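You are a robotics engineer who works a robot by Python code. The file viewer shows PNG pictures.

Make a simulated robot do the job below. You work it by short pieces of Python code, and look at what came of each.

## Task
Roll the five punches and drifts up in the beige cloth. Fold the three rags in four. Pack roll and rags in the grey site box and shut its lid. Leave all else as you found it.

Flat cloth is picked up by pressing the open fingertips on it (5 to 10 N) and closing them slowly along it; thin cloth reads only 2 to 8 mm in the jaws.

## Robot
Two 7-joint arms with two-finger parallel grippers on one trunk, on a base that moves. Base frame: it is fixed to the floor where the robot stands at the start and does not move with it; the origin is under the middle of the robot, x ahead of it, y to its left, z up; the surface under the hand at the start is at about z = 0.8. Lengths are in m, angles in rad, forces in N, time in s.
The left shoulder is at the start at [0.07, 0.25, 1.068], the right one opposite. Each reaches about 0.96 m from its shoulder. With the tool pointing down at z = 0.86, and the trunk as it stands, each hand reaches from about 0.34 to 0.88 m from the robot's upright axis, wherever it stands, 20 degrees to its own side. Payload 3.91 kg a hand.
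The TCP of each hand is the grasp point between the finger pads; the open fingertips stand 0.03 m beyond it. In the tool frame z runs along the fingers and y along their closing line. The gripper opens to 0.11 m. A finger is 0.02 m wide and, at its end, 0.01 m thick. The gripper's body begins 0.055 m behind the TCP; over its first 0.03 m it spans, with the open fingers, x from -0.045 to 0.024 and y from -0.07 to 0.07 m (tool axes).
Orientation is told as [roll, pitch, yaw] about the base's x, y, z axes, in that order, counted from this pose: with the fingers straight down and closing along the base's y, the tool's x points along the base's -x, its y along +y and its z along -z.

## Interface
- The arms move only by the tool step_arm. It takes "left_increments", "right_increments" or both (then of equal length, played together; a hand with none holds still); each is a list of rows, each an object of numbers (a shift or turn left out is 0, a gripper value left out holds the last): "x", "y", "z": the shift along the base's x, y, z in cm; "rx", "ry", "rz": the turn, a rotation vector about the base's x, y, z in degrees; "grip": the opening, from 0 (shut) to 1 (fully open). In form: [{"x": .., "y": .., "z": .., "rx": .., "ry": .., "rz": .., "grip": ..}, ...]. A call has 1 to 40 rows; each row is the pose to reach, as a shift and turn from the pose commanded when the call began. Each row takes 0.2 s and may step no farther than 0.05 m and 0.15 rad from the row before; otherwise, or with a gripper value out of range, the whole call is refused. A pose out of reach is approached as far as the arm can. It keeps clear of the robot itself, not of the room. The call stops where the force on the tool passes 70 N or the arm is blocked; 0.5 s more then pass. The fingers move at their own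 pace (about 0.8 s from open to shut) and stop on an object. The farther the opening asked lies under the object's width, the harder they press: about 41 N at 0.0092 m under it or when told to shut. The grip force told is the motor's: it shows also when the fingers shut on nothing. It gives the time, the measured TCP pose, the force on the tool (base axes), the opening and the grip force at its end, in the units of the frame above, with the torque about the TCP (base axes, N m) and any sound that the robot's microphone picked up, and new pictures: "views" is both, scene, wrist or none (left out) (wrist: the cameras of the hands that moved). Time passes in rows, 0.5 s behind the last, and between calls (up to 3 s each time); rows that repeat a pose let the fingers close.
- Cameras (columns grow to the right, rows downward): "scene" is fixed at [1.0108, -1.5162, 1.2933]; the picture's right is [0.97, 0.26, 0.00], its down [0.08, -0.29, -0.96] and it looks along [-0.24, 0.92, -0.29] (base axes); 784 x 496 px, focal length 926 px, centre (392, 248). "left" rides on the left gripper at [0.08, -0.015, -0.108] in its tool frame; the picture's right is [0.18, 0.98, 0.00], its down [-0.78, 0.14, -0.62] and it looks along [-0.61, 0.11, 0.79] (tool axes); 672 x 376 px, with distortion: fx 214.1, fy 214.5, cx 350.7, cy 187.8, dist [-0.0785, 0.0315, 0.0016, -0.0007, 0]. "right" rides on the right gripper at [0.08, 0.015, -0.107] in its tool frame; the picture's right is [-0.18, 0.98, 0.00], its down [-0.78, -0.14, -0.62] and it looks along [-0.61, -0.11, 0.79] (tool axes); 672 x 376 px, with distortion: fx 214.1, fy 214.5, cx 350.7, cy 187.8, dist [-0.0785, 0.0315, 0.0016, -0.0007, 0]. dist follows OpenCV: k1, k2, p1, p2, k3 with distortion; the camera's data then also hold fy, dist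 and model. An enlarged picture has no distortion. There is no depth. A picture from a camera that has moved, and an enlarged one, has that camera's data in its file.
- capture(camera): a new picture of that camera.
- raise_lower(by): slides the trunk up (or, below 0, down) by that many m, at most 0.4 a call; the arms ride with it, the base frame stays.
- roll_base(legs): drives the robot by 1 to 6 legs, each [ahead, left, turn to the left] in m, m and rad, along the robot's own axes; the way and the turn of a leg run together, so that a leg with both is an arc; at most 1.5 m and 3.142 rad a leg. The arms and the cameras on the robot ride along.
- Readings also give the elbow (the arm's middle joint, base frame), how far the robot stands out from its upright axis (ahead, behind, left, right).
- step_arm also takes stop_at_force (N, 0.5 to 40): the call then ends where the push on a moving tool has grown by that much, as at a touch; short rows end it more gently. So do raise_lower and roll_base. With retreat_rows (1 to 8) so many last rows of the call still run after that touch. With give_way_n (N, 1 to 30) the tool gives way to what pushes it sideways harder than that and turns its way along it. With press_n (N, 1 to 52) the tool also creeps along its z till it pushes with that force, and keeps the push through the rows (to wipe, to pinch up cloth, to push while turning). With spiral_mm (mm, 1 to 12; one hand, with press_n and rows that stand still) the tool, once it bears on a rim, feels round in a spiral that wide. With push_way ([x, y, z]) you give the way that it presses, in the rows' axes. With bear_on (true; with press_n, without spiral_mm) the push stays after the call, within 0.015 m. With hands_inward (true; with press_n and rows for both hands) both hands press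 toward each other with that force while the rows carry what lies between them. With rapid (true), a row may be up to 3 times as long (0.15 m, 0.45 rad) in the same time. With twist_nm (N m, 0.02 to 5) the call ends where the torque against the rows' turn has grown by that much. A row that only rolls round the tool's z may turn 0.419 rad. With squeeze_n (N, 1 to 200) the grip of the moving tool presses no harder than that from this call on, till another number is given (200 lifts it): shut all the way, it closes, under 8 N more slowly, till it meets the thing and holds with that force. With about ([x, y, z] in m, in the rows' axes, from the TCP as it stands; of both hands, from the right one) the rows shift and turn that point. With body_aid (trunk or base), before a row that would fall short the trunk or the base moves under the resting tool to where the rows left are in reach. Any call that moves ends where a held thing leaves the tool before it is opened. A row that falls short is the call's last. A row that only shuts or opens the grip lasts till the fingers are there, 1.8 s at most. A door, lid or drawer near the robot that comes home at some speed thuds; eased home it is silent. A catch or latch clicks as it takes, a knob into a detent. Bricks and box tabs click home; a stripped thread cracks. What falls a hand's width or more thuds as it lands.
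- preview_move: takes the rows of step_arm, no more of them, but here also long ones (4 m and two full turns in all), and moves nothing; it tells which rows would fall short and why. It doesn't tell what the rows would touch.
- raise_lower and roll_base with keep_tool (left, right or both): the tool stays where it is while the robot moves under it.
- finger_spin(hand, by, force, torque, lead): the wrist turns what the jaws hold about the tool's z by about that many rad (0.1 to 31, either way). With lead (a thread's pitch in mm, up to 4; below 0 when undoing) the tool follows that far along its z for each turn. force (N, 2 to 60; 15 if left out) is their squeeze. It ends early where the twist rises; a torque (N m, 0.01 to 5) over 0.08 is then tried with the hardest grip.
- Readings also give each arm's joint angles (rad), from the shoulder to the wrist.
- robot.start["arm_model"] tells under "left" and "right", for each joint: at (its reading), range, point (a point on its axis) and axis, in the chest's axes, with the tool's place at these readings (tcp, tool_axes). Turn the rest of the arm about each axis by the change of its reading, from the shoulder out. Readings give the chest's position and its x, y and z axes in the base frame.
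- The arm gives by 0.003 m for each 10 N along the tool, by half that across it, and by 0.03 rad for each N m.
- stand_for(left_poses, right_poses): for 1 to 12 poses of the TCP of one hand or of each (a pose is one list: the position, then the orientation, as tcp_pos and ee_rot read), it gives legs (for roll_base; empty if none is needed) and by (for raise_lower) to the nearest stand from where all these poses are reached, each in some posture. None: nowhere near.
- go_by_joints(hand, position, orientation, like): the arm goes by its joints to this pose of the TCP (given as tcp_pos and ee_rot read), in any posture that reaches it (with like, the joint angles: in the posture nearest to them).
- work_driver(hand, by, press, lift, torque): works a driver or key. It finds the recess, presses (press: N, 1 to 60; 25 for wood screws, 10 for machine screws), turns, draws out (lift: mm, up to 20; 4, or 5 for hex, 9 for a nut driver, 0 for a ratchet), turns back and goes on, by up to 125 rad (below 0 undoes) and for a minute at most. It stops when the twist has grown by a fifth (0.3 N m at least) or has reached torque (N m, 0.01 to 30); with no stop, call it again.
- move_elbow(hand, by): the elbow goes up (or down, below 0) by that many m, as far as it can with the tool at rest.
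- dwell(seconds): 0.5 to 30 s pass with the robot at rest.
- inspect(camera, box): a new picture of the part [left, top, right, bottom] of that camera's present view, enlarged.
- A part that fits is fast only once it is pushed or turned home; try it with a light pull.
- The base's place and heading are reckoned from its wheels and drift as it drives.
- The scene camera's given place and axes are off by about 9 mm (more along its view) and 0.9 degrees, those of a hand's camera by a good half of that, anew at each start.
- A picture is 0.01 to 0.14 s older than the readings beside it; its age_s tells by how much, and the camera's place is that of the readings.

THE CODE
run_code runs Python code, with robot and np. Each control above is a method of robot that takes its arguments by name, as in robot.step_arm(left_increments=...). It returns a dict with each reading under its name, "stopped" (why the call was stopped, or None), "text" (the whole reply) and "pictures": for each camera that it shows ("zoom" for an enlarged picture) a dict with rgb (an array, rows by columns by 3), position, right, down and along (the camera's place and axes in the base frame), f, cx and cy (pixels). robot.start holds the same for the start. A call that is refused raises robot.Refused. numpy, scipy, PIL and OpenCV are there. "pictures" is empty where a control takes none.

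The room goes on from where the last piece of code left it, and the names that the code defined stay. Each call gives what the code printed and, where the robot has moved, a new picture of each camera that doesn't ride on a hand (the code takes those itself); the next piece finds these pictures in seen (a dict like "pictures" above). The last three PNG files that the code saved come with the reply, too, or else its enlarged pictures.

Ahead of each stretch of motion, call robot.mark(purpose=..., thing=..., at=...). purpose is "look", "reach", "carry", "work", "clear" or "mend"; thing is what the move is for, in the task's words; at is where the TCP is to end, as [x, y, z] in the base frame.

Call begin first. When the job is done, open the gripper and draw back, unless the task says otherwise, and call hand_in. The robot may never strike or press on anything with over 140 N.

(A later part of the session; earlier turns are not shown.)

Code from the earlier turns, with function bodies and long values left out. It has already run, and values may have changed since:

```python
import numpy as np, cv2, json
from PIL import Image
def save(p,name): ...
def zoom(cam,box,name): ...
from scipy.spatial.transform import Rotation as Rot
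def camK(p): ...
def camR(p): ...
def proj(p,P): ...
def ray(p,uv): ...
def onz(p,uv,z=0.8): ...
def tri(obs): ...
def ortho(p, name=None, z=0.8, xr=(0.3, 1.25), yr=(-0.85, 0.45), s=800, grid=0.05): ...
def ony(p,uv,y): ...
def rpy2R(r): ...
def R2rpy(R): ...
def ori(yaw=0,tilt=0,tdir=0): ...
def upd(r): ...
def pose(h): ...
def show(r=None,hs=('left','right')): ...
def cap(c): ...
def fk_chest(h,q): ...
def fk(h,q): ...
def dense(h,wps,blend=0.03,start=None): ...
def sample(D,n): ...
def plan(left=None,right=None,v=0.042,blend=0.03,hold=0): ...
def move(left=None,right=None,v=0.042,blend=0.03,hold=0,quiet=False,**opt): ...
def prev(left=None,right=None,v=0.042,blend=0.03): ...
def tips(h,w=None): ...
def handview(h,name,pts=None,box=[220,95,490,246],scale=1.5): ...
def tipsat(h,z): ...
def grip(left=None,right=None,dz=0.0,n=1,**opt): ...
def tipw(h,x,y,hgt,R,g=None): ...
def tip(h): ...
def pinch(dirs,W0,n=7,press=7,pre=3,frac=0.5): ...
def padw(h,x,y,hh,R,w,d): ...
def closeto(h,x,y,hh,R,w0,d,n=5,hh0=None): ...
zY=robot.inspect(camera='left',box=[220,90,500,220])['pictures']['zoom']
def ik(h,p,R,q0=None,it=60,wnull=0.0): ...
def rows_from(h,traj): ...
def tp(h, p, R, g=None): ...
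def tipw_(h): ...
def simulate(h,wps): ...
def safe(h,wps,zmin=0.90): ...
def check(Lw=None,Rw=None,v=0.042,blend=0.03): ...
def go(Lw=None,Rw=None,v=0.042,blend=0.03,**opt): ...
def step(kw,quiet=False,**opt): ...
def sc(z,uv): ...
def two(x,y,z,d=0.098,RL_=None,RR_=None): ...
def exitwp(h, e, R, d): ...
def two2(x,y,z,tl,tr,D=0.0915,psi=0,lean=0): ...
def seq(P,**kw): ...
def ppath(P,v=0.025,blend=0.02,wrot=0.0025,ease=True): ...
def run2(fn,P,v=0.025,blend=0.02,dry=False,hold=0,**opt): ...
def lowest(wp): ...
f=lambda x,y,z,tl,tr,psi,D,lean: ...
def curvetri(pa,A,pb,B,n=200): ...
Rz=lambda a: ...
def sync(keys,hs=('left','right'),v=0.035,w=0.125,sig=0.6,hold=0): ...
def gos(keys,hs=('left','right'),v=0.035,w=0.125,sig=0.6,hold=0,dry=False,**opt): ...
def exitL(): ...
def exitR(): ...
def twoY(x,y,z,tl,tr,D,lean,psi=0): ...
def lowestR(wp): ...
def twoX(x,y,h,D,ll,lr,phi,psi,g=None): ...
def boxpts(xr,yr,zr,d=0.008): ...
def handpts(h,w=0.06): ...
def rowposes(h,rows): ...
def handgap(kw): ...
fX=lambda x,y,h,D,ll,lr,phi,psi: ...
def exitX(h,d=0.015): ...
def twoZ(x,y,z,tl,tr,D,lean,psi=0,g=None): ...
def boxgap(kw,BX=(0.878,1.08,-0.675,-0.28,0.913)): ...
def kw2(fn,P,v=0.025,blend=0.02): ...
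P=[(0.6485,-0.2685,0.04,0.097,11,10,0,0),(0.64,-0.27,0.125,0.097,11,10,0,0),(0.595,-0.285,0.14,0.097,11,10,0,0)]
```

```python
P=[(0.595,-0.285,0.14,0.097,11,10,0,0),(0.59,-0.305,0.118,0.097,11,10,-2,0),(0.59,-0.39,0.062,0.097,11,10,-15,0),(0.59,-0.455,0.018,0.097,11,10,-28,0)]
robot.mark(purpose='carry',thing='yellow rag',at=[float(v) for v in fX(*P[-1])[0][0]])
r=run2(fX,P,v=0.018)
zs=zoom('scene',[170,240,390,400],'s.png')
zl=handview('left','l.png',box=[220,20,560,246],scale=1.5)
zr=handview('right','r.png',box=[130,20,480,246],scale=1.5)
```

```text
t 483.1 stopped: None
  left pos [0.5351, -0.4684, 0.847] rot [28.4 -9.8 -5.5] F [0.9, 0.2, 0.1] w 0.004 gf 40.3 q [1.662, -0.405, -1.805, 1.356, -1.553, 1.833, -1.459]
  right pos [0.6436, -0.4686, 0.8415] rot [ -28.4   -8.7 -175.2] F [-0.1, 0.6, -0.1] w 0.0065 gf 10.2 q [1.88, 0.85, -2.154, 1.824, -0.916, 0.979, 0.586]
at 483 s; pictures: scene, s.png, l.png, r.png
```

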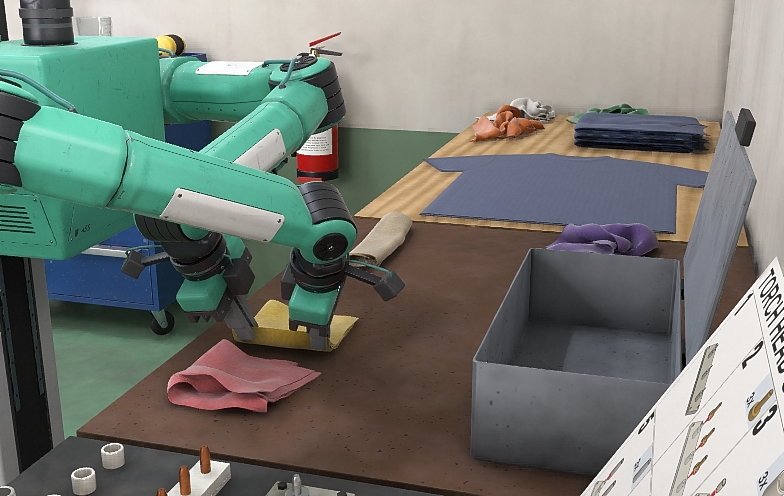

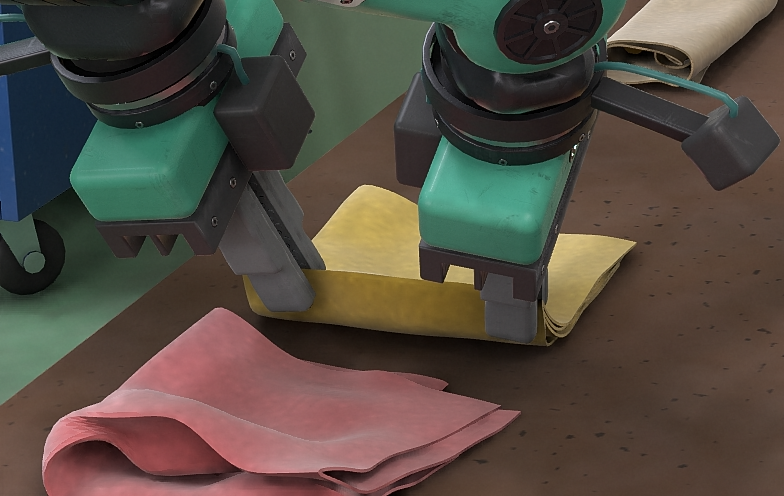

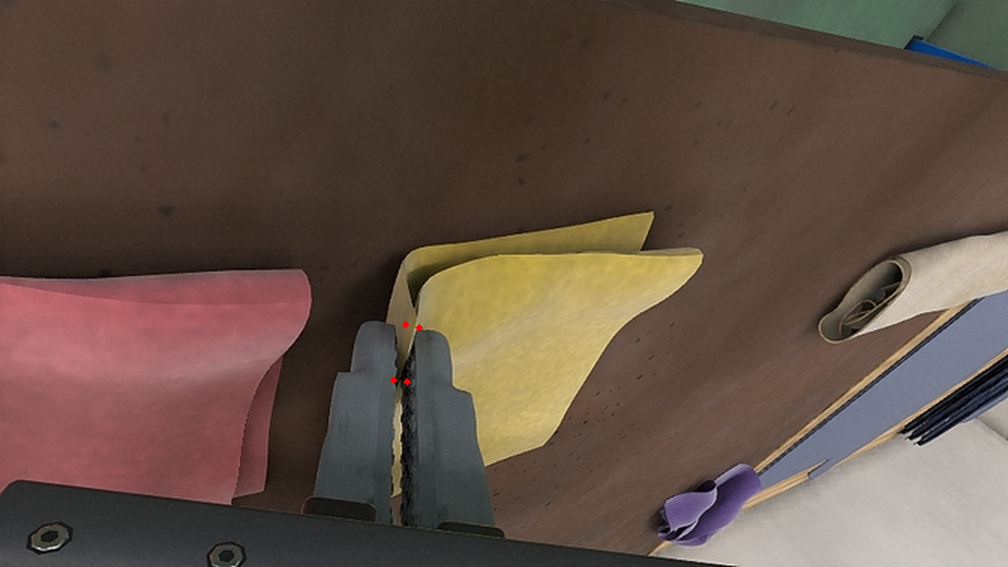

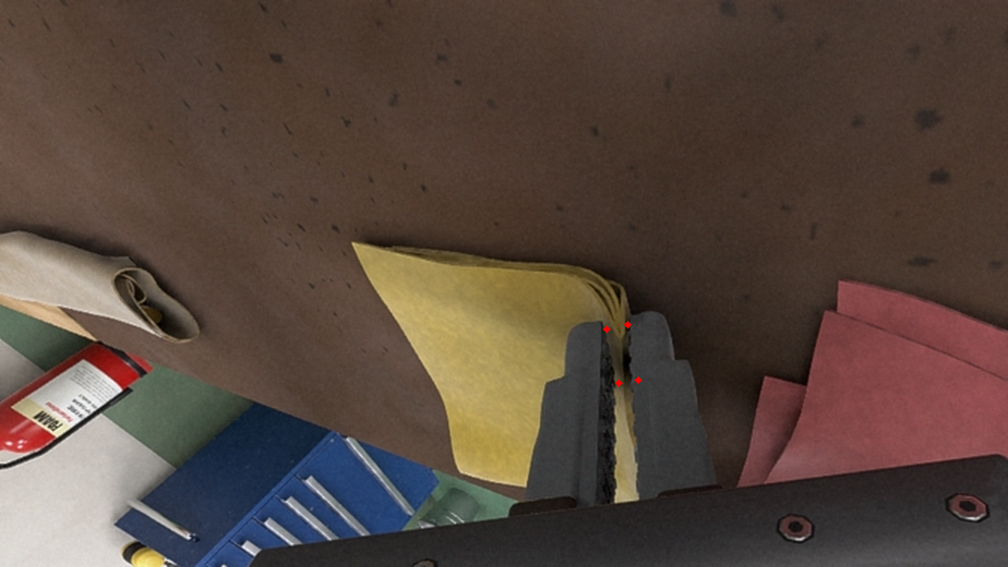

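```python
pl_,Rl_=pose('left'); pr_,Rr_=pose('right')
k0=((pl_-Rl_[:,2]*0.003,Rl_,0.022),(pr_-Rr_[:,2]*0.003,Rr_,0.022))
k1=((pl_-Rl_[:,2]*0.03+[-0.012,-0.002,0],Rl_,0.026),(pr_-Rr_[:,2]*0.03+[0.012,-0.002,0],Rr_,0.026))
k2=(tipw('left',0.52,-0.42,0.10,ori(0,12,30),0.04),tipw('right',0.68,-0.49,0.10,ori(-172,18,130),0.04))
k3=(tipw('left',0.60,-0.20,0.14,ori(35,8,0),0.05),tipw('right',0.68,-0.48,0.16,ori(-140,40,110),0.05))
k4=(tipw('left',0.83,0.03,0.13,ori(90,15,0),0.05),tp('right',[0.67,-0.44,1.02],ori(-90,80,90),0.05))
kw=sync([k0,k1,k2,k3,k4],v=0.04)
k_={'left_increments':rows_from('left',[k0[0]]*2),'right_increments':rows_from('right',[k0[1]]*2)}
for k in kw: kw[k]=k_[k]+kw[k]
t=robot.preview_move(**kw)['text']; print(t,handgap(kw),boxgap(kw),safe('left',[k[0] for k in(k1,k2,k3,k4)])[:2],safe('right',[k[1] for k in(k1,k2,k3,k4)])[:2])
if 'every row' in t and handgap(kw).min()>0.018 and min(boxgap(kw))>0.02:
    robot.mark(purpose='reach',thing='purple rag',at=[float(v) for v in k4[0][0]])
    r=step(kw)
    zs=zoom('scene',[150,270,390,420],'s.png')
    pl=cap('left'); Image.fromarray(pl['rgb']).resize((1344,752),Image.LANCZOS).save('l.png')
    zl=handview('left','l2.png',box=[150,0,400,180],scale=1.8)
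```

```text
every row is in reach [0.024 0.024 0.034 0.054 0.068 0.079 0.095 0.099 0.099 0.119 0.144 0.166 0.188 0.208 0.216 0.22  0.231 0.249 0.273 0.3   0.321 0.341 0.358 0.366] [np.float64(0.226), np.float64(0.085)] (True, np.float64(1.085)) (True, np.float64(1.049))
t 488.5 stopped: None
  left pos [0.8226, 0.0308, 0.9604] rot [-14.9  -0.1  89.7] F [0.0, 0.4, 0.2] w 0.0499 gf 0.0 q [1.681, 0.782, -1.552, 1.459, -1.67, 1.473, -0.892]
  right pos [0.6696, -0.4689, 1.0255] rot [ -0.8  79.9 -90.6] F [0.7, 0.5, 0.3] w 0.0496 gf 0.0 q [1.44, 1.119, -1.435, 1.799, -0.298, 0.92, -1.396]
at 488 s; pictures: scene, s.png, l.png, l2.png
```

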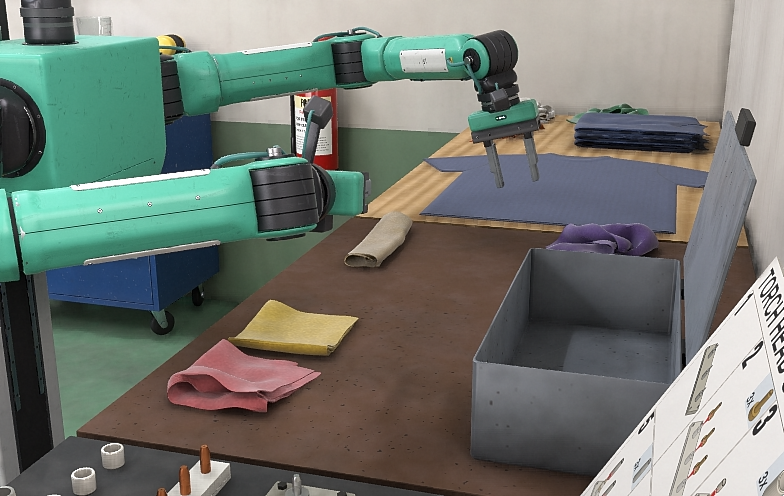

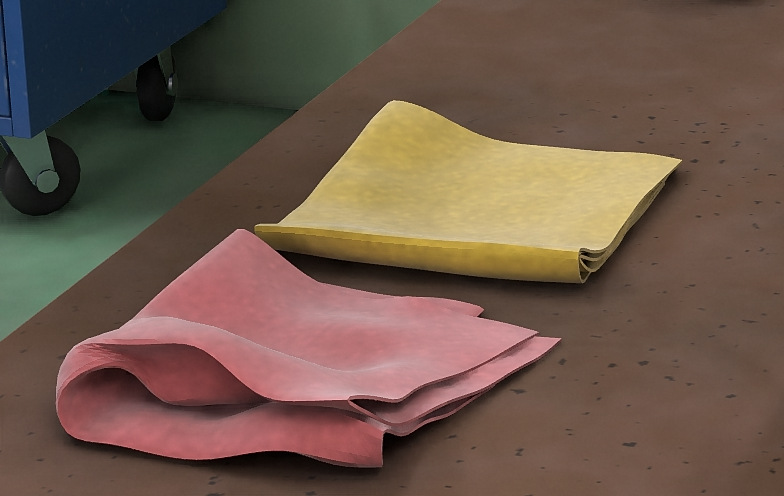

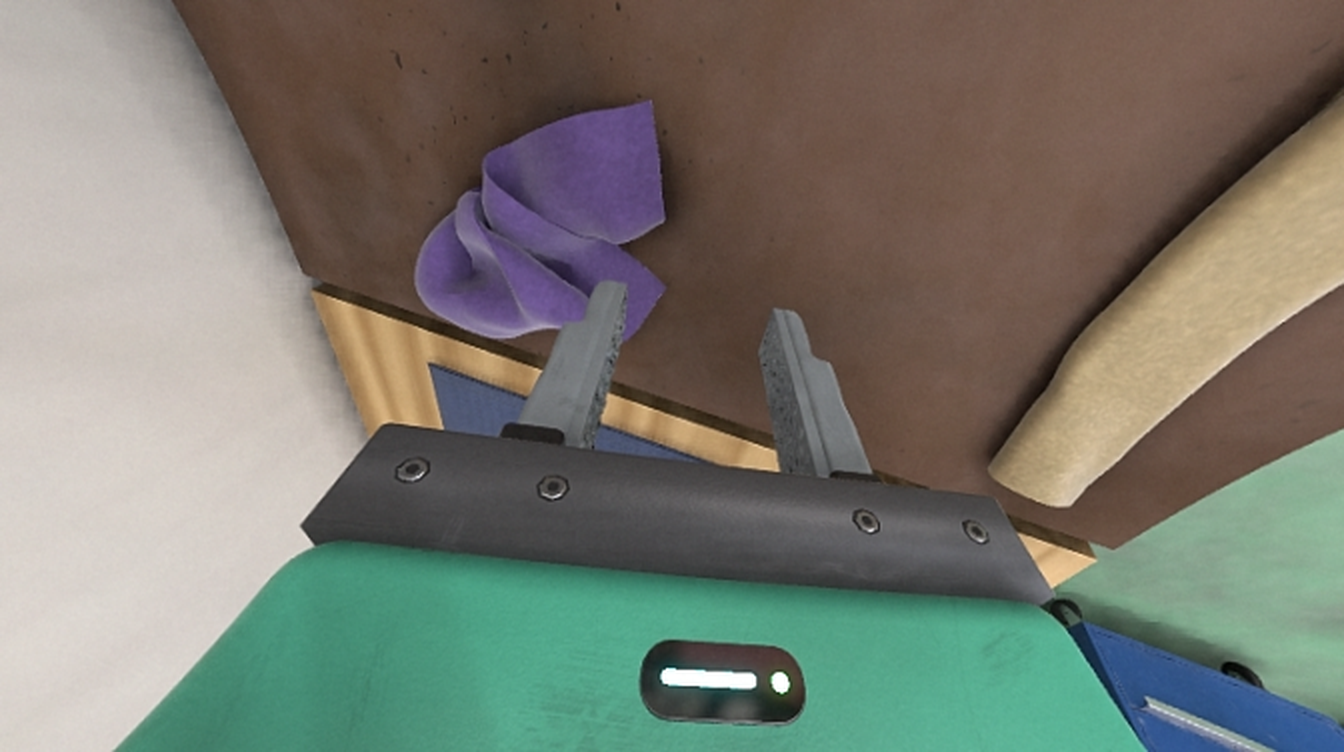

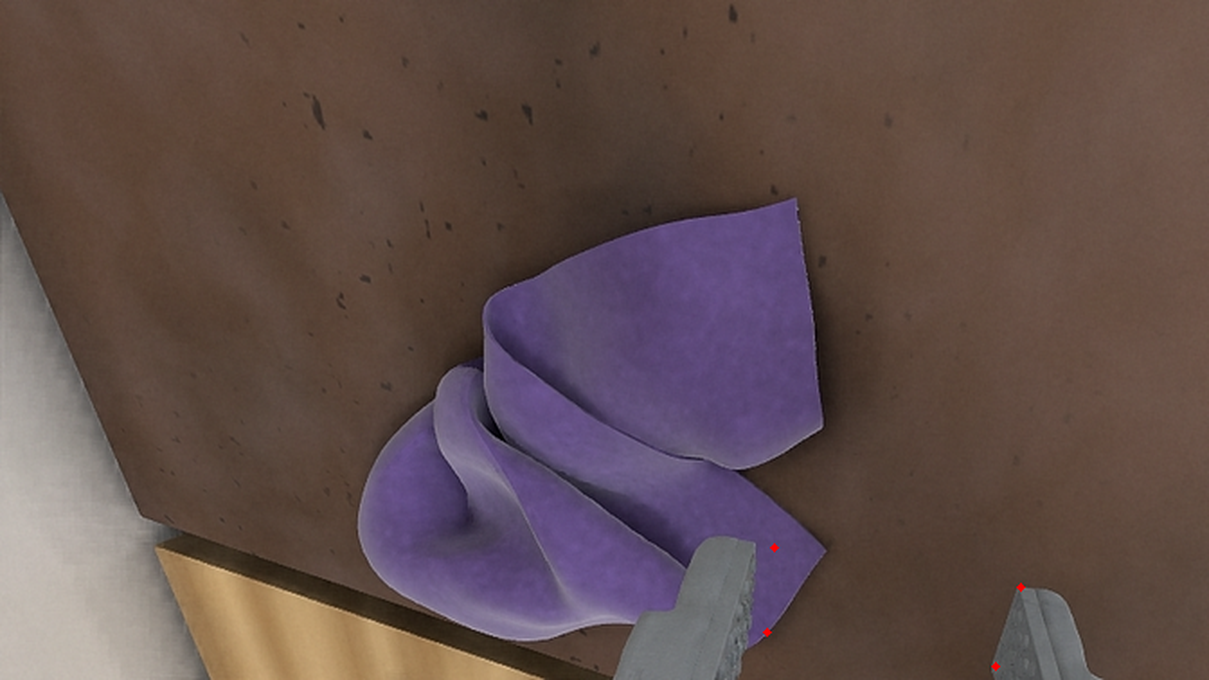

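```python
for a,b in[((795,198),(728,226)),((822,428),(893,232)),((826,549),(1013,230)),((735,468),(910,295)),((487,305),(760,420))]:
    print(a,tri([(zl,np.array(a)/1.8),(zY,np.array(b)/1.8)]))
zp=zoom('scene',[530,205,670,270],'s.png')
```

```text
(795, 198) (array([ 0.9063, -0.0216,  0.7972]), [0.0014856278175866863, 0.0014856278175866954])
(822, 428) (array([0.8869, 0.0423, 0.8055]), [0.0005777456861024746, 0.0005777456861025142])
(826, 549) (array([0.8817, 0.0927, 0.797 ]), [0.0013615181009669459, 0.0013615181009667963])
(735, 468) (array([0.9187, 0.0661, 0.805 ]), [0.0010276824673962194, 0.0010276824673961524])
(487, 305) (array([1.0042, 0.0272, 0.82  ]), [0.0016913930817051225, 0.0016913930817049664])
at 488 s; pictures: s.png
```

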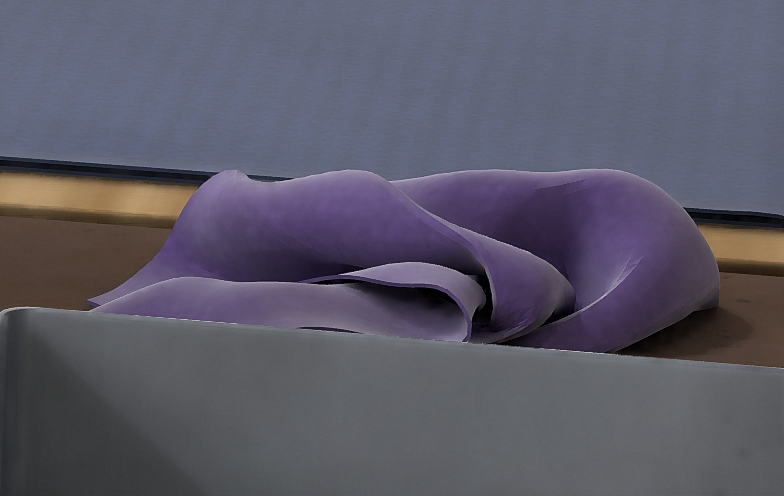

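```python
P1=onz(zl,np.array((795,198))/1.8,0.801)[0]; print(P1,onz(zl,np.array((700,218))/1.8,0.803),onz(zl,np.array((812,310))/1.8,0.805))
dg=np.array([np.cos(np.radians(62)),np.sin(np.radians(62))])
Rg=Rot.from_rotvec(np.array([dg[1],-dg[0],0])*np.radians(2)).as_matrix()@ori(152,3,-28)
print(Rg)
wp=padw('left',P1[0]-dg[0]*0.003,P1[1]-dg[1]*0.003,0.035,Rg,0.046,-dg)
robot.mark(purpose='reach',thing='purple rag',at=[float(v) for v in wp[0]])
r=gos([(wp,)],hs=('left',))
zl=handview('left','l.png',pts=tipsat('left',0.801),box=[240,70,480,220],scale=1.8)
```

```text
[ 0.9056 -0.0233  0.801 ] [[ 0.9359 -0.0123  0.803 ]] [[0.8952 0.0055 0.805 ]]
[[ 0.8809 -0.4692  0.0626]
 [-0.4704 -0.8824  0.0062]
 [ 0.0523 -0.0349 -0.998 ]]
t 491.2 stopped: None
  left pos [0.9138, -0.0048, 0.868] rot [ -2.1   3.  152.2] F [0.3, 0.4, 0.5] w 0.0459 gf 0.1 q [1.559, 0.414, -1.578, 0.82, -1.606, 1.494, -0.075]
at 491 s; pictures: scene, l.png
```

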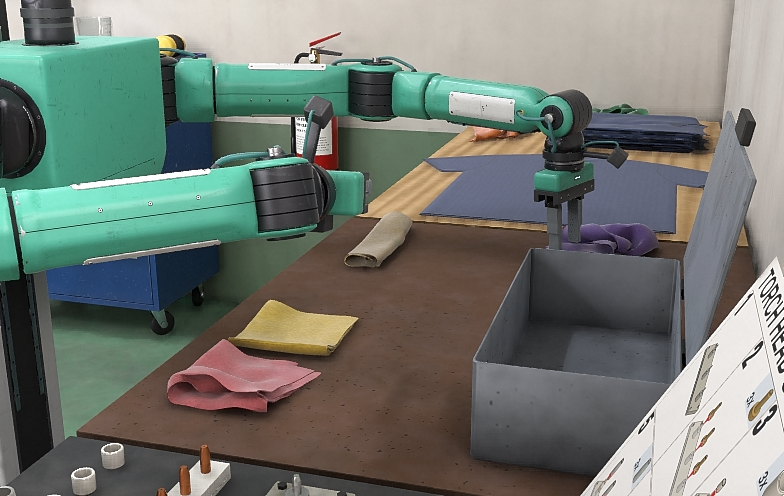

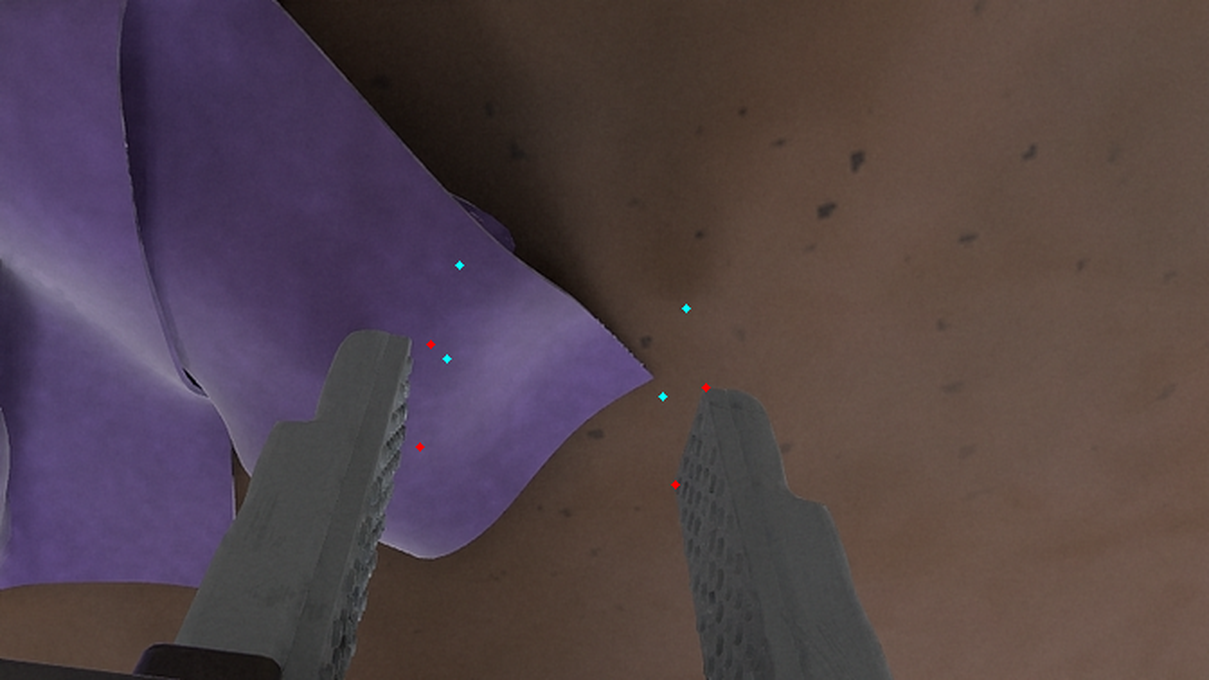

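```python
P1=onz(zl,np.array((654,377))/1.8,0.801)[0]; print(P1)
Rg=Rot.from_rotvec(np.array([dg[1],-dg[0],0])*np.radians(4)).as_matrix()@ori(152,1,-28)
wp=padw('left',P1[0]-dg[0]*0.003,P1[1]-dg[1]*0.003,0.0015,Rg,0.042,-dg)
r=gos([(wp,)],hs=('left',),v=0.015)
robot.mark(purpose='work',thing='purple rag',at=[float(v) for v in wp[0]])
zl=handview('left','l0.png',box=[240,70,480,220],scale=1.5)
r=pinch({'left':dg},0.042,n=3,press=5,pre=2,frac=0.5)
zl=handview('left','l.png',box=[260,90,460,220],scale=1.8)
```

```text
[ 0.9011 -0.0196  0.801 ]
t 492.3 stopped: None
  left pos [0.9093, -0.004, 0.8357] rot [ -4.    1.1 152.1] F [0.2, 0.4, 2.0] w 0.0418 gf 0.1 q [1.524, 0.405, -1.607, 0.826, -1.635, 1.473, -0.058]
t 494.1 stopped: None
  left pos [0.9184, 0.0124, 0.8359] rot [ -4.2   1.2 152. ] F [0.4, 0.3, 3.9] w 0.0 gf 31.6 q [1.522, 0.394, -1.604, 0.754, -1.634, 1.468, -0.12]
at 494 s; pictures: scene, l0.png, l.png
```

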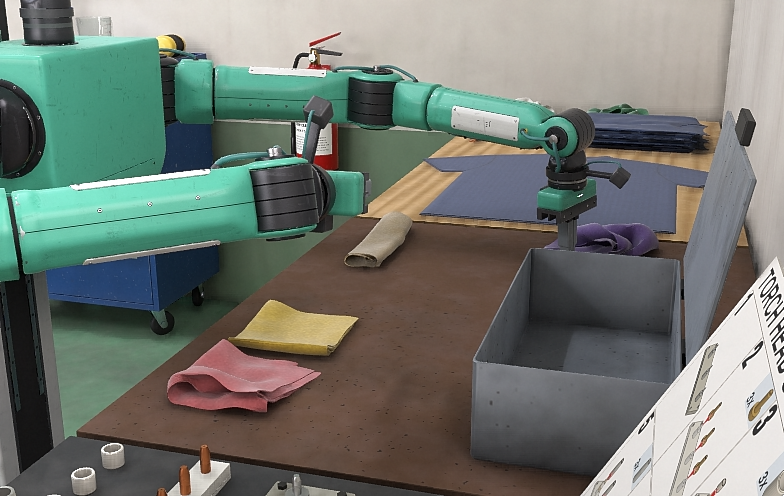

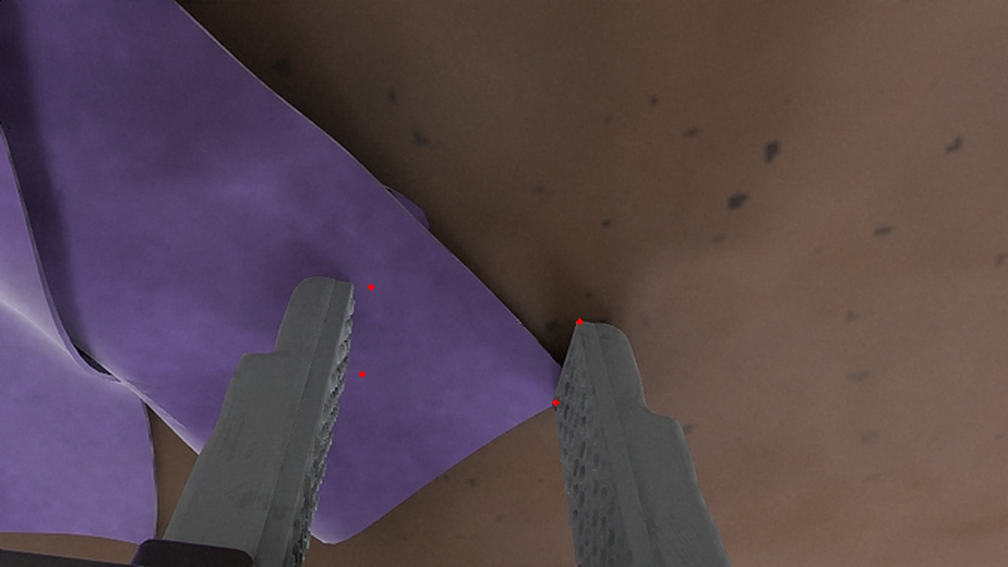

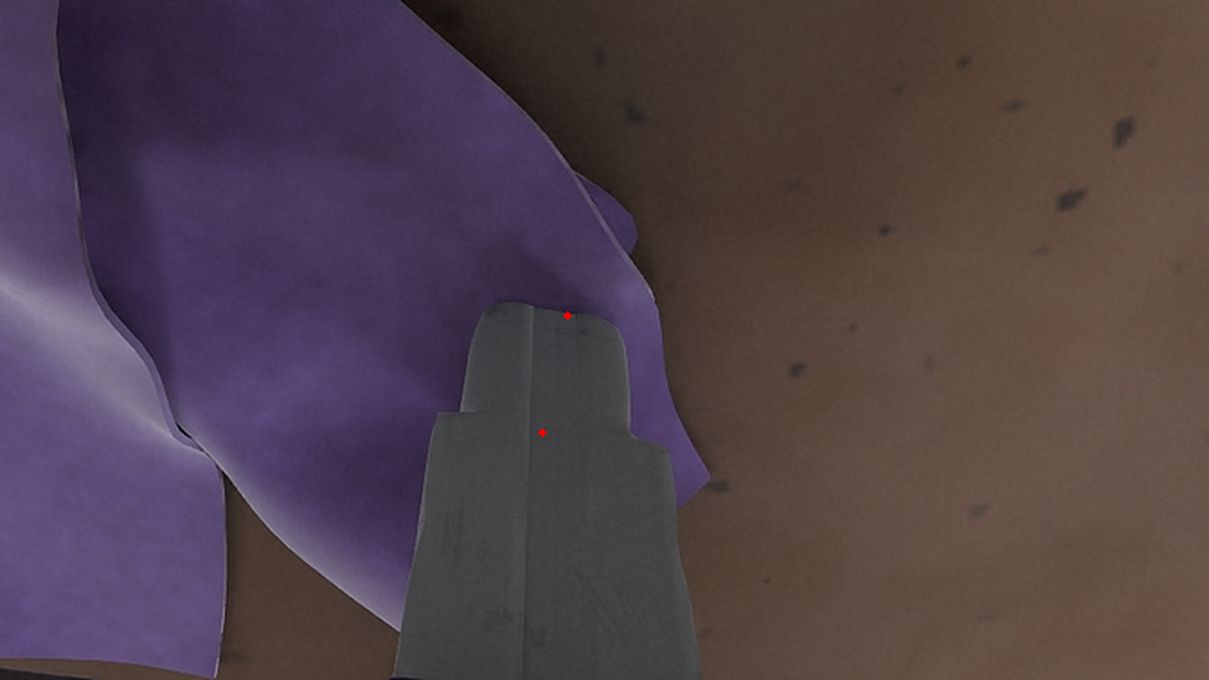

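```python
t_=tip('left'); Rg=ori(152,1,-28)
robot.mark(purpose='mend',thing='purple rag',at=[float(t_[0]),float(t_[1]),0.865])
r=gos([(tipw('left',t_[0],t_[1],0.025,Rg,0.0),),(tipw('left',t_[0]+dg[0]*0.008,t_[1]+dg[1]*0.008,0.04,Rg,0.055),)],hs=('left',),v=0.02,hold=1)
zl=handview('left','l.png',pts=tipsat('left',0.803),box=[220,50,480,220],scale=1.8)
```

```text
t 495.6 stopped: None
  left pos [0.923, 0.0223, 0.8698] rot [  0.    0.8 152. ] F [0.0, 0.4, 0.2] w 0.0552 gf 0.2 q [1.557, 0.374, -1.566, 0.653, -1.576, 1.543, -0.206]
at 496 s; pictures: scene, l.png
```

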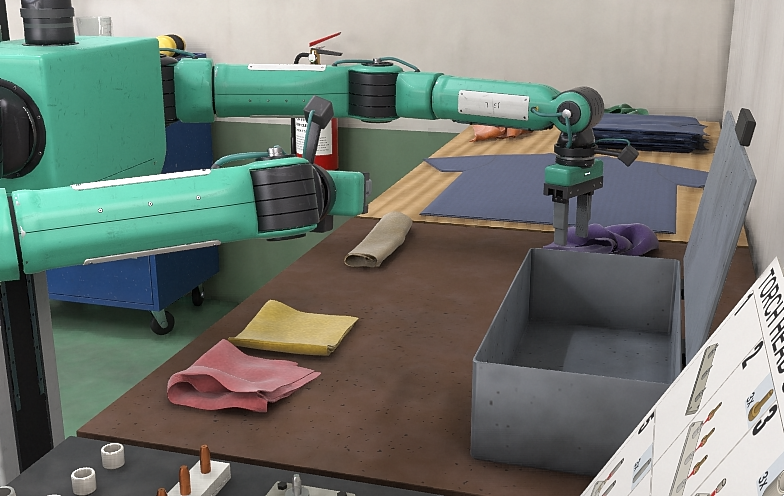

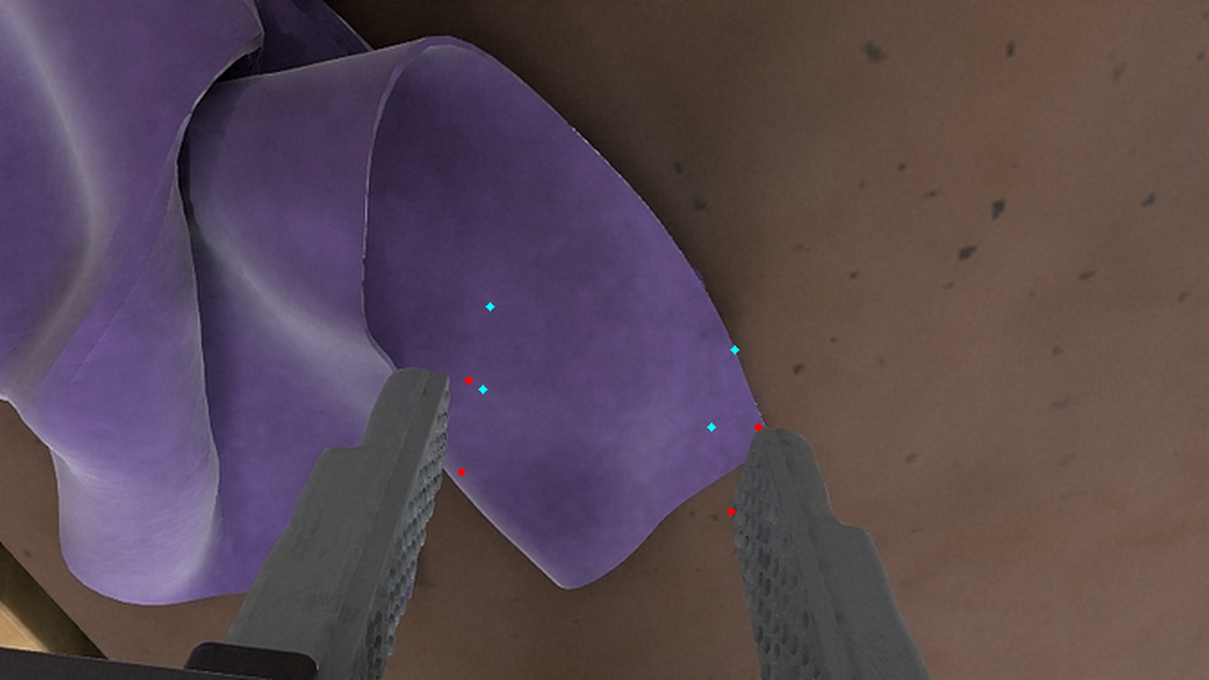

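```python
zl_a=zl
A=[np.array(u)/1.8 for u in[(400,72),(375,130),(366,200),(364,280),(370,335)]]
W_=curvetri(zl_a,A,zY,np.array([(760,420),(780,425),(815,402),(850,378),(885,335),(910,295)])/1.8)
for z in(0.81,0.82,0.83): print([np.round(onz(zl_a,a,z)[0],3) for a in A])
W2=curvetri(zl_a,A,pl,np.array([(484,165),(490,185),(510,205),(545,225),(580,238),(610,243)])/2)
```

```text
[0.9928 0.0341 0.8294] 0.0 38
[0.9861 0.0433 0.8241] 0.0001 64
[0.9759 0.0513 0.8204] 0.0 91
[0.9617 0.0606 0.8155] 0.0 125
[0.9473 0.07   0.8029] 0.0 159
[array([0.992, 0.039, 0.81 ]), array([0.985, 0.047, 0.81 ]), array([0.974, 0.055, 0.81 ]), array([0.96 , 0.063, 0.81 ]), array([0.949, 0.067, 0.81 ])]
[array([0.992, 0.036, 0.82 ]), array([0.986, 0.045, 0.82 ]), array([0.976, 0.052, 0.82 ]), array([0.963, 0.059, 0.82 ]), array([0.952, 0.063, 0.82 ])]
[array([0.993, 0.034, 0.83 ]), array([0.987, 0.042, 0.83 ]), array([0.977, 0.048, 0.83 ]), array([0.965, 0.055, 0.83 ]), array([0.955, 0.059, 0.83 ])]
[0.993  0.0331 0.8337] 0.0 28
[0.9869 0.0406 0.8333] 0.0 57
[0.9775 0.0477 0.8313] 0.0 85
[0.9628 0.0587 0.8204] 0.0 120
[0.9473 0.0696 0.8027] 0.0004 159
at 496 s; pictures: none, as the robot has not moved
```

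```python
Rg=ori(148,16,-30); c=np.array([0.969,0.056])+dg*0.003
keys=[(tipw('left',c[0]-0.012,c[1]+0.004,0.05,Rg,0.036),),(tipw('left',c[0],c[1],0.007,Rg,0.036),)]
kw=sync(keys,('left',),v=0.022,sig=0.4); t=robot.preview_move(**kw)['text']; print(t)
if 'every row' in t:
    kw['left_increments']+=[dict(kw['left_increments'][-1])]+[dict(kw['left_increments'][-1],grip=0.0)]*2
    robot.mark(purpose='reach',thing='purple rag',at=[float(v) for v in keys[-1][0][0]])
    r=step(kw)
    zl=handview('left','l.png',box=[220,50,480,220],scale=1.8)
```

```text
every row is in reach
t 498.7 stopped: None
  left pos [0.9636, 0.0629, 0.8401] rot [ -0.6  16.3 147.9] F [0.8, 1.4, 4.1] w 0.0019 gf 32.5 q [1.482, 0.435, -1.48, 0.597, -1.555, 1.264, -0.415]
at 499 s; pictures: scene, l.png
```

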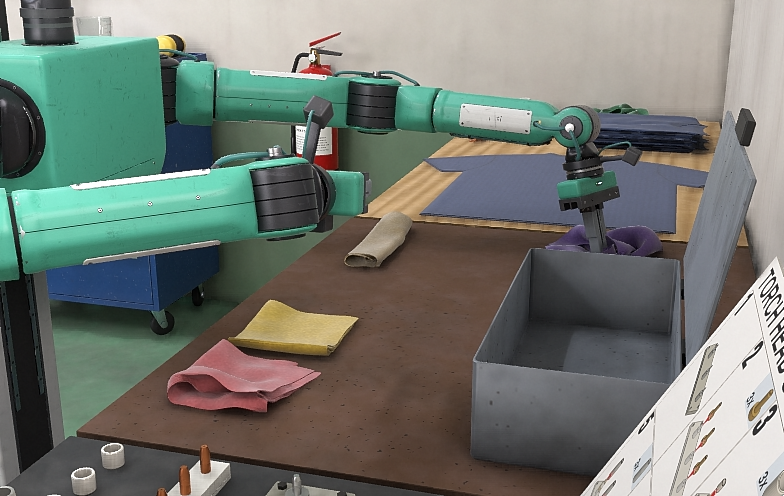

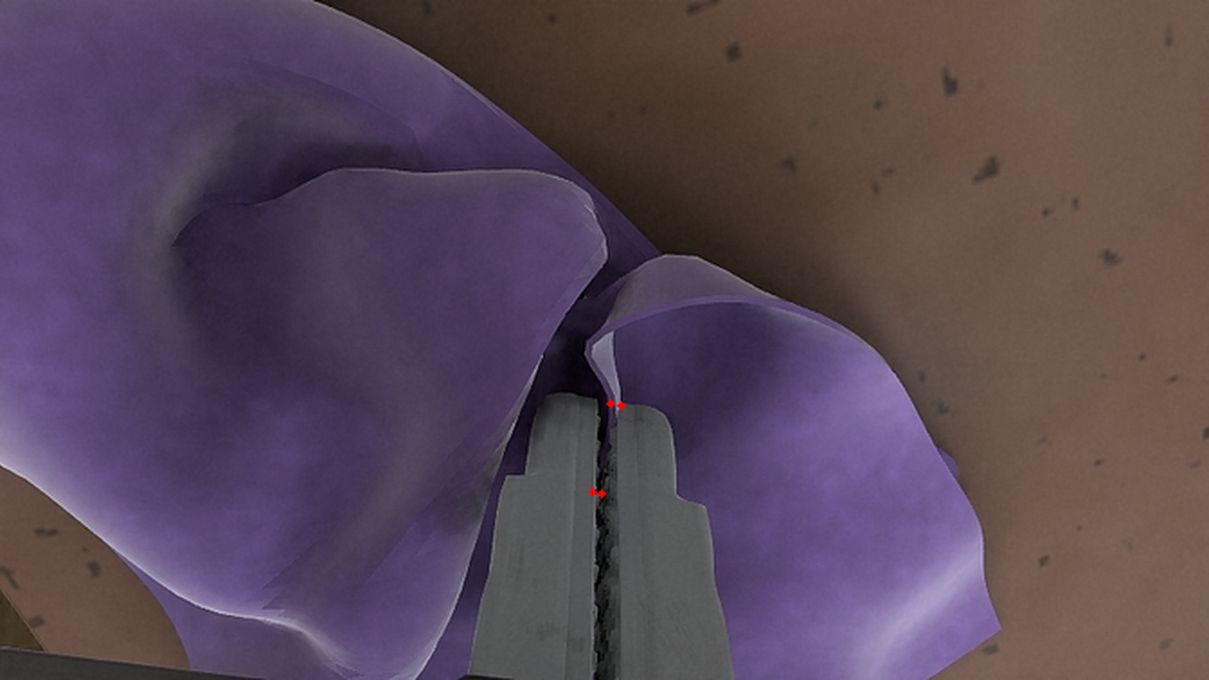

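```python
keys=[(tp('left',[0.93,0.04,0.93],ori(145,14,-30)),),(tp('left',[0.82,-0.05,1.13],ori(130,8,-40)),),(tp('left',[0.67,-0.22,1.20],ori(110,0,-70)),)]
robot.mark(purpose='carry',thing='purple rag',at=[float(v) for v in keys[-1][0][0]])
r=gos(keys,hs=('left',),v=0.035)
```

```text
t 503.0 stopped: None
  left pos [0.6698, -0.2211, 1.2279] rot [  0.2  -0.2 110. ] F [-0.1, 0.5, 0.0] w 0.0019 gf 32.6 q [2.244, 0.307, -1.663, 1.319, -0.969, 1.834, -0.155]
at 503 s; pictures: scene
```

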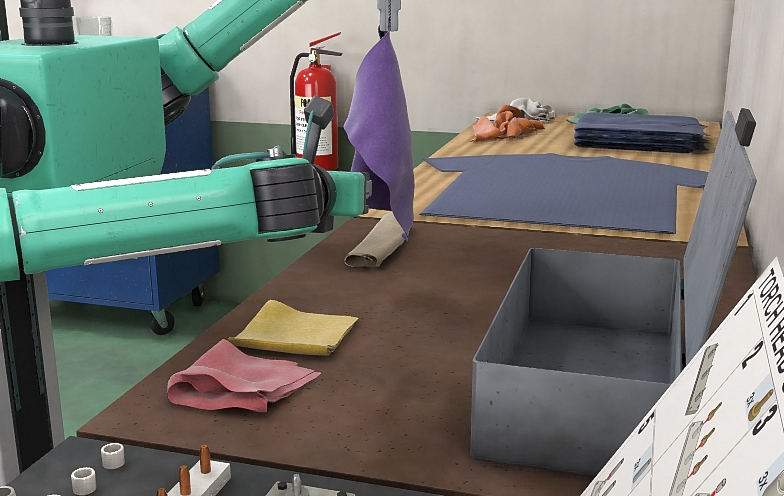

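```python
zs=zoom('scene',[270,0,500,280],'s.png')
zl=handview('left','l.png',box=[200,0,500,220])
zr=handview('right','r.png',box=[200,0,500,220])
```

```text
at 505 s; pictures: s.png, l.png, r.png
```

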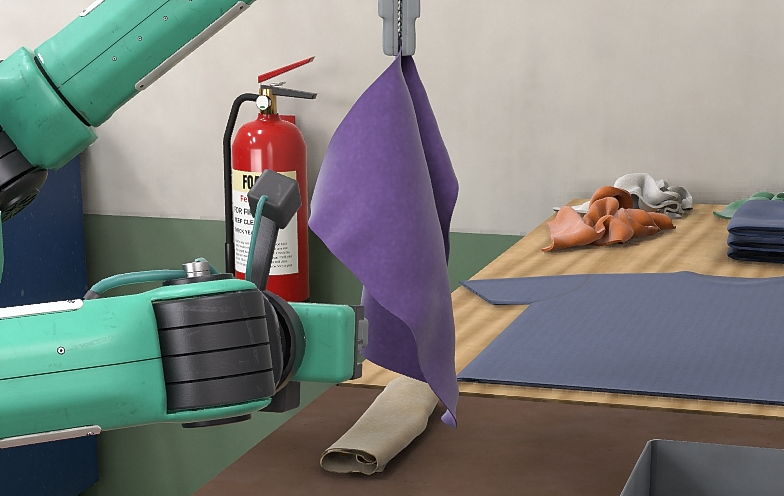

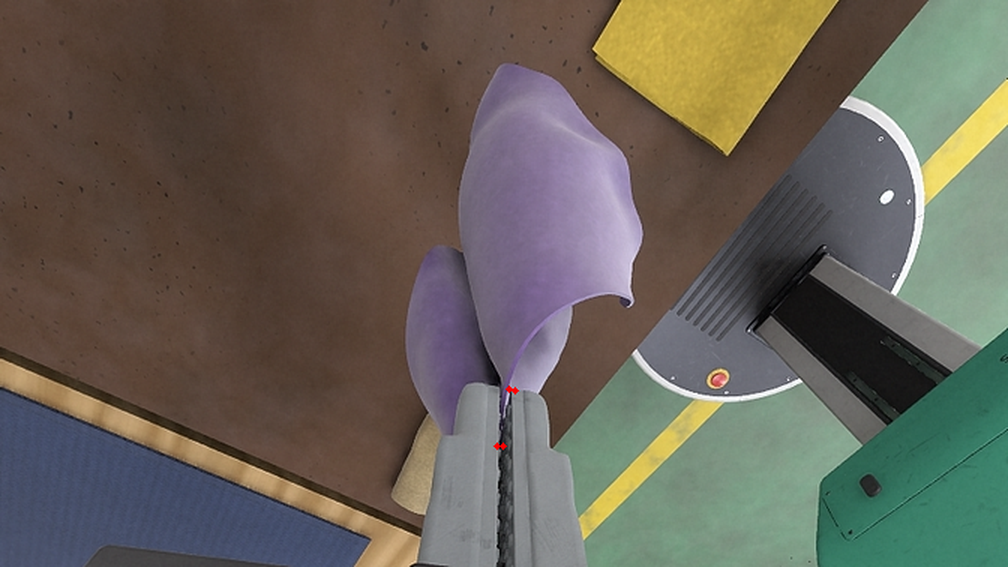

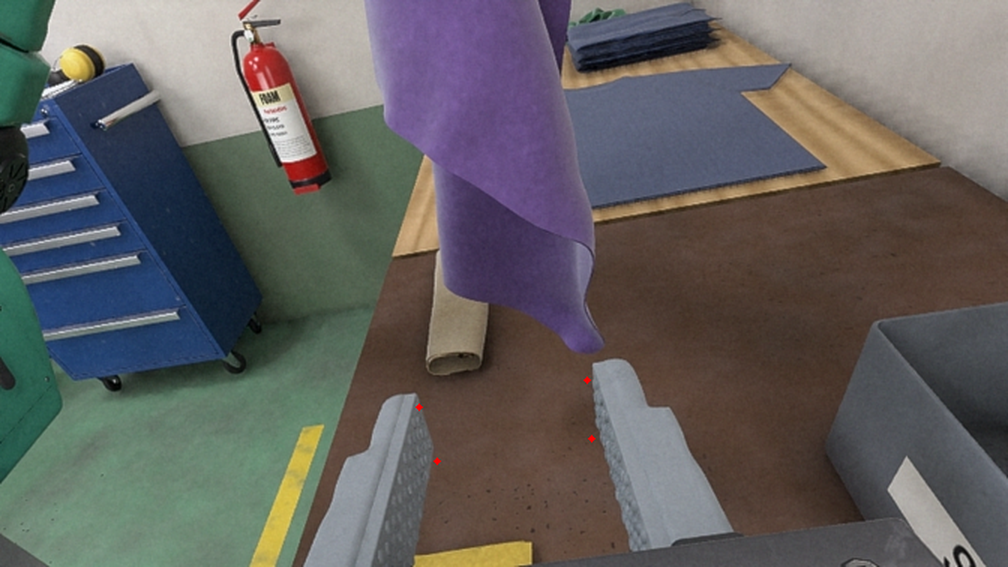

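```python
Cq,e=tri([(zs,sc(zs,(309,225))),(zl,np.array((630,305))/1.5),(zr,np.array((386,123))/1.5)]); print(Cq,e,Cq-tipw_('left'))
A=[np.array(u)/1.5 for u in[(400,138),(433,160),(480,192),(530,222),(580,241)]]
E=curvetri(zr,A,zl,np.array([(632,300),(633,265),(642,230),(632,195),(626,158),(590,122),(555,80),(505,64)])/1.5)
zl2=handview('left','l.png',box=[340,70,420,140],scale=1.8)
z2=zoom('scene',[335,90,405,170],'s.png')
```

```text
[ 0.6099 -0.2438  1.062 ] [0.009304103258683425, 0.003171626915832628, 0.012044991057391263] [-0.0598 -0.0227 -0.1359]
[ 0.6336 -0.2808  1.0607] 0.0 77
[ 0.6476 -0.2938  1.0528] 0.0001 114
[ 0.6657 -0.2966  1.0369] 0.0001 140
[ 0.6868 -0.3017  1.0212] 0.0002 168
[ 0.7099 -0.2963  1.0054] 0.0001 196
at 509 s; pictures: l.png, s.png
```

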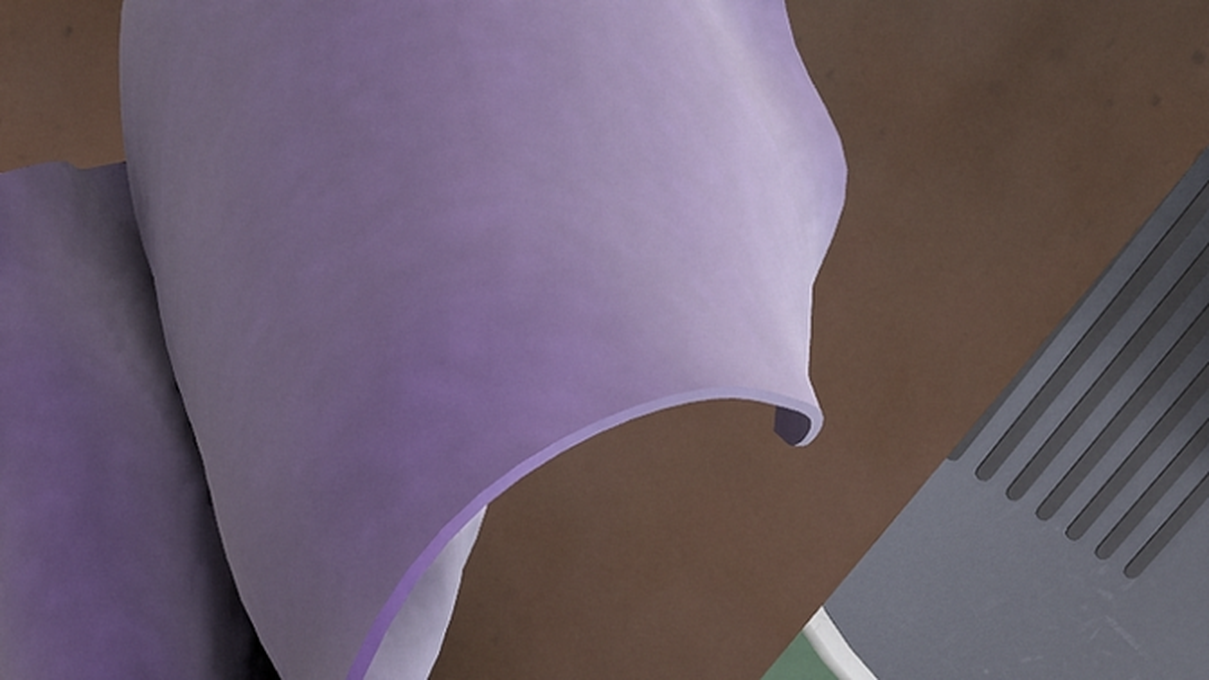

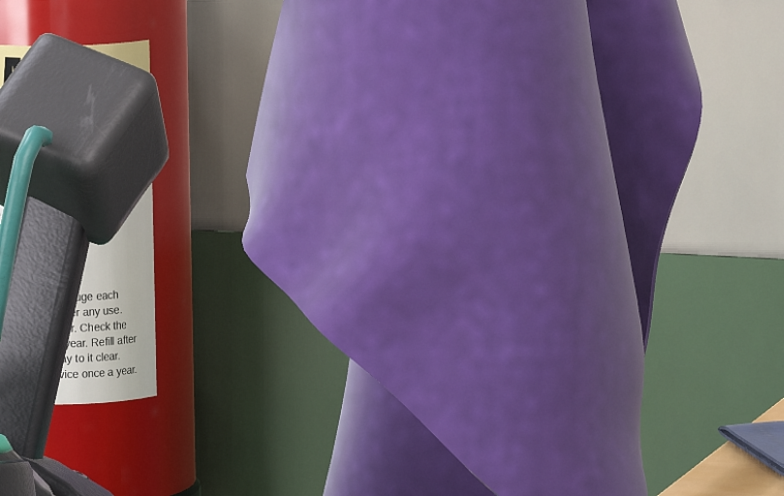

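```python
Cq=np.array([0.615,-0.245,1.065])
t0=tipw_('left'); A2=np.array([0.62,-0.27,1.20]); Cp=A2+Rz(138)@(Cq-t0); print(Cp)
RRm=ori(-102,76,78)
keys=[(tp('left',A2,Rz(138)@pose('left')[1]),tp('right',Cp-RRm[:,2]*0.075+RRm[:,0]*0.009,RRm,0.045))]
kw=sync(keys,w=0.14); print(handgap(kw).min())
robot.mark(purpose='reach',thing='purple rag',at=[float(v) for v in keys[-1][1][0]])
r=gos(keys,w=0.14)
```

```text
[ 0.6767 -0.2888  1.0671]
0.113
t 514.0 stopped: None
  left pos [0.6198, -0.2703, 1.2301] rot [  -0.1    0.  -112.2] F [0.1, 0.6, 0.1] w 0.0019 gf 32.7 q [2.587, 0.161, -2.096, 1.401, -0.552, 1.567, 2.138]
  right pos [0.6554, -0.387, 1.102] rot [   0.5   76.2 -101.5] F [0.6, 0.4, 0.2] w 0.0446 gf 0.0 q [1.749, 1.051, -1.578, 2.007, -0.567, 0.518, -0.897]
at 514 s; pictures: scene
```

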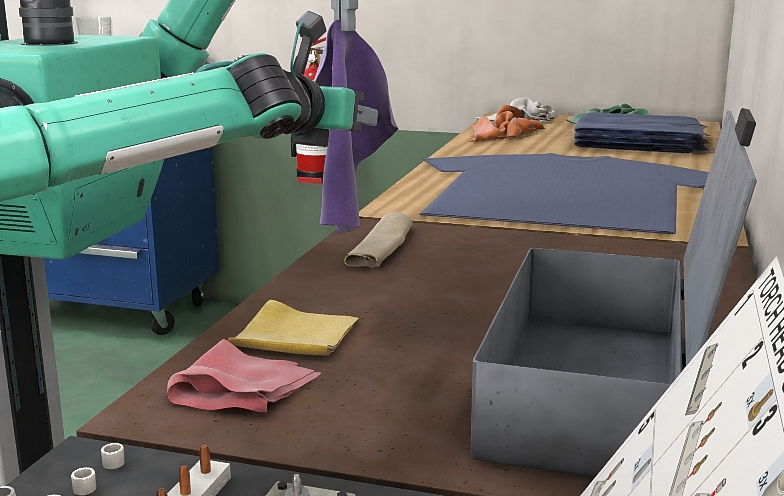

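```python
zs=zoom('scene',[290,20,450,220],'s.png')
zl=handview('left','l.png',pts=np.array([Cp]),box=[200,0,500,220])
zr=handview('right','r.png',pts=np.array([Cp]),box=[220,20,490,220])
```

```text
at 516 s; pictures: s.png, l.png, r.png
```

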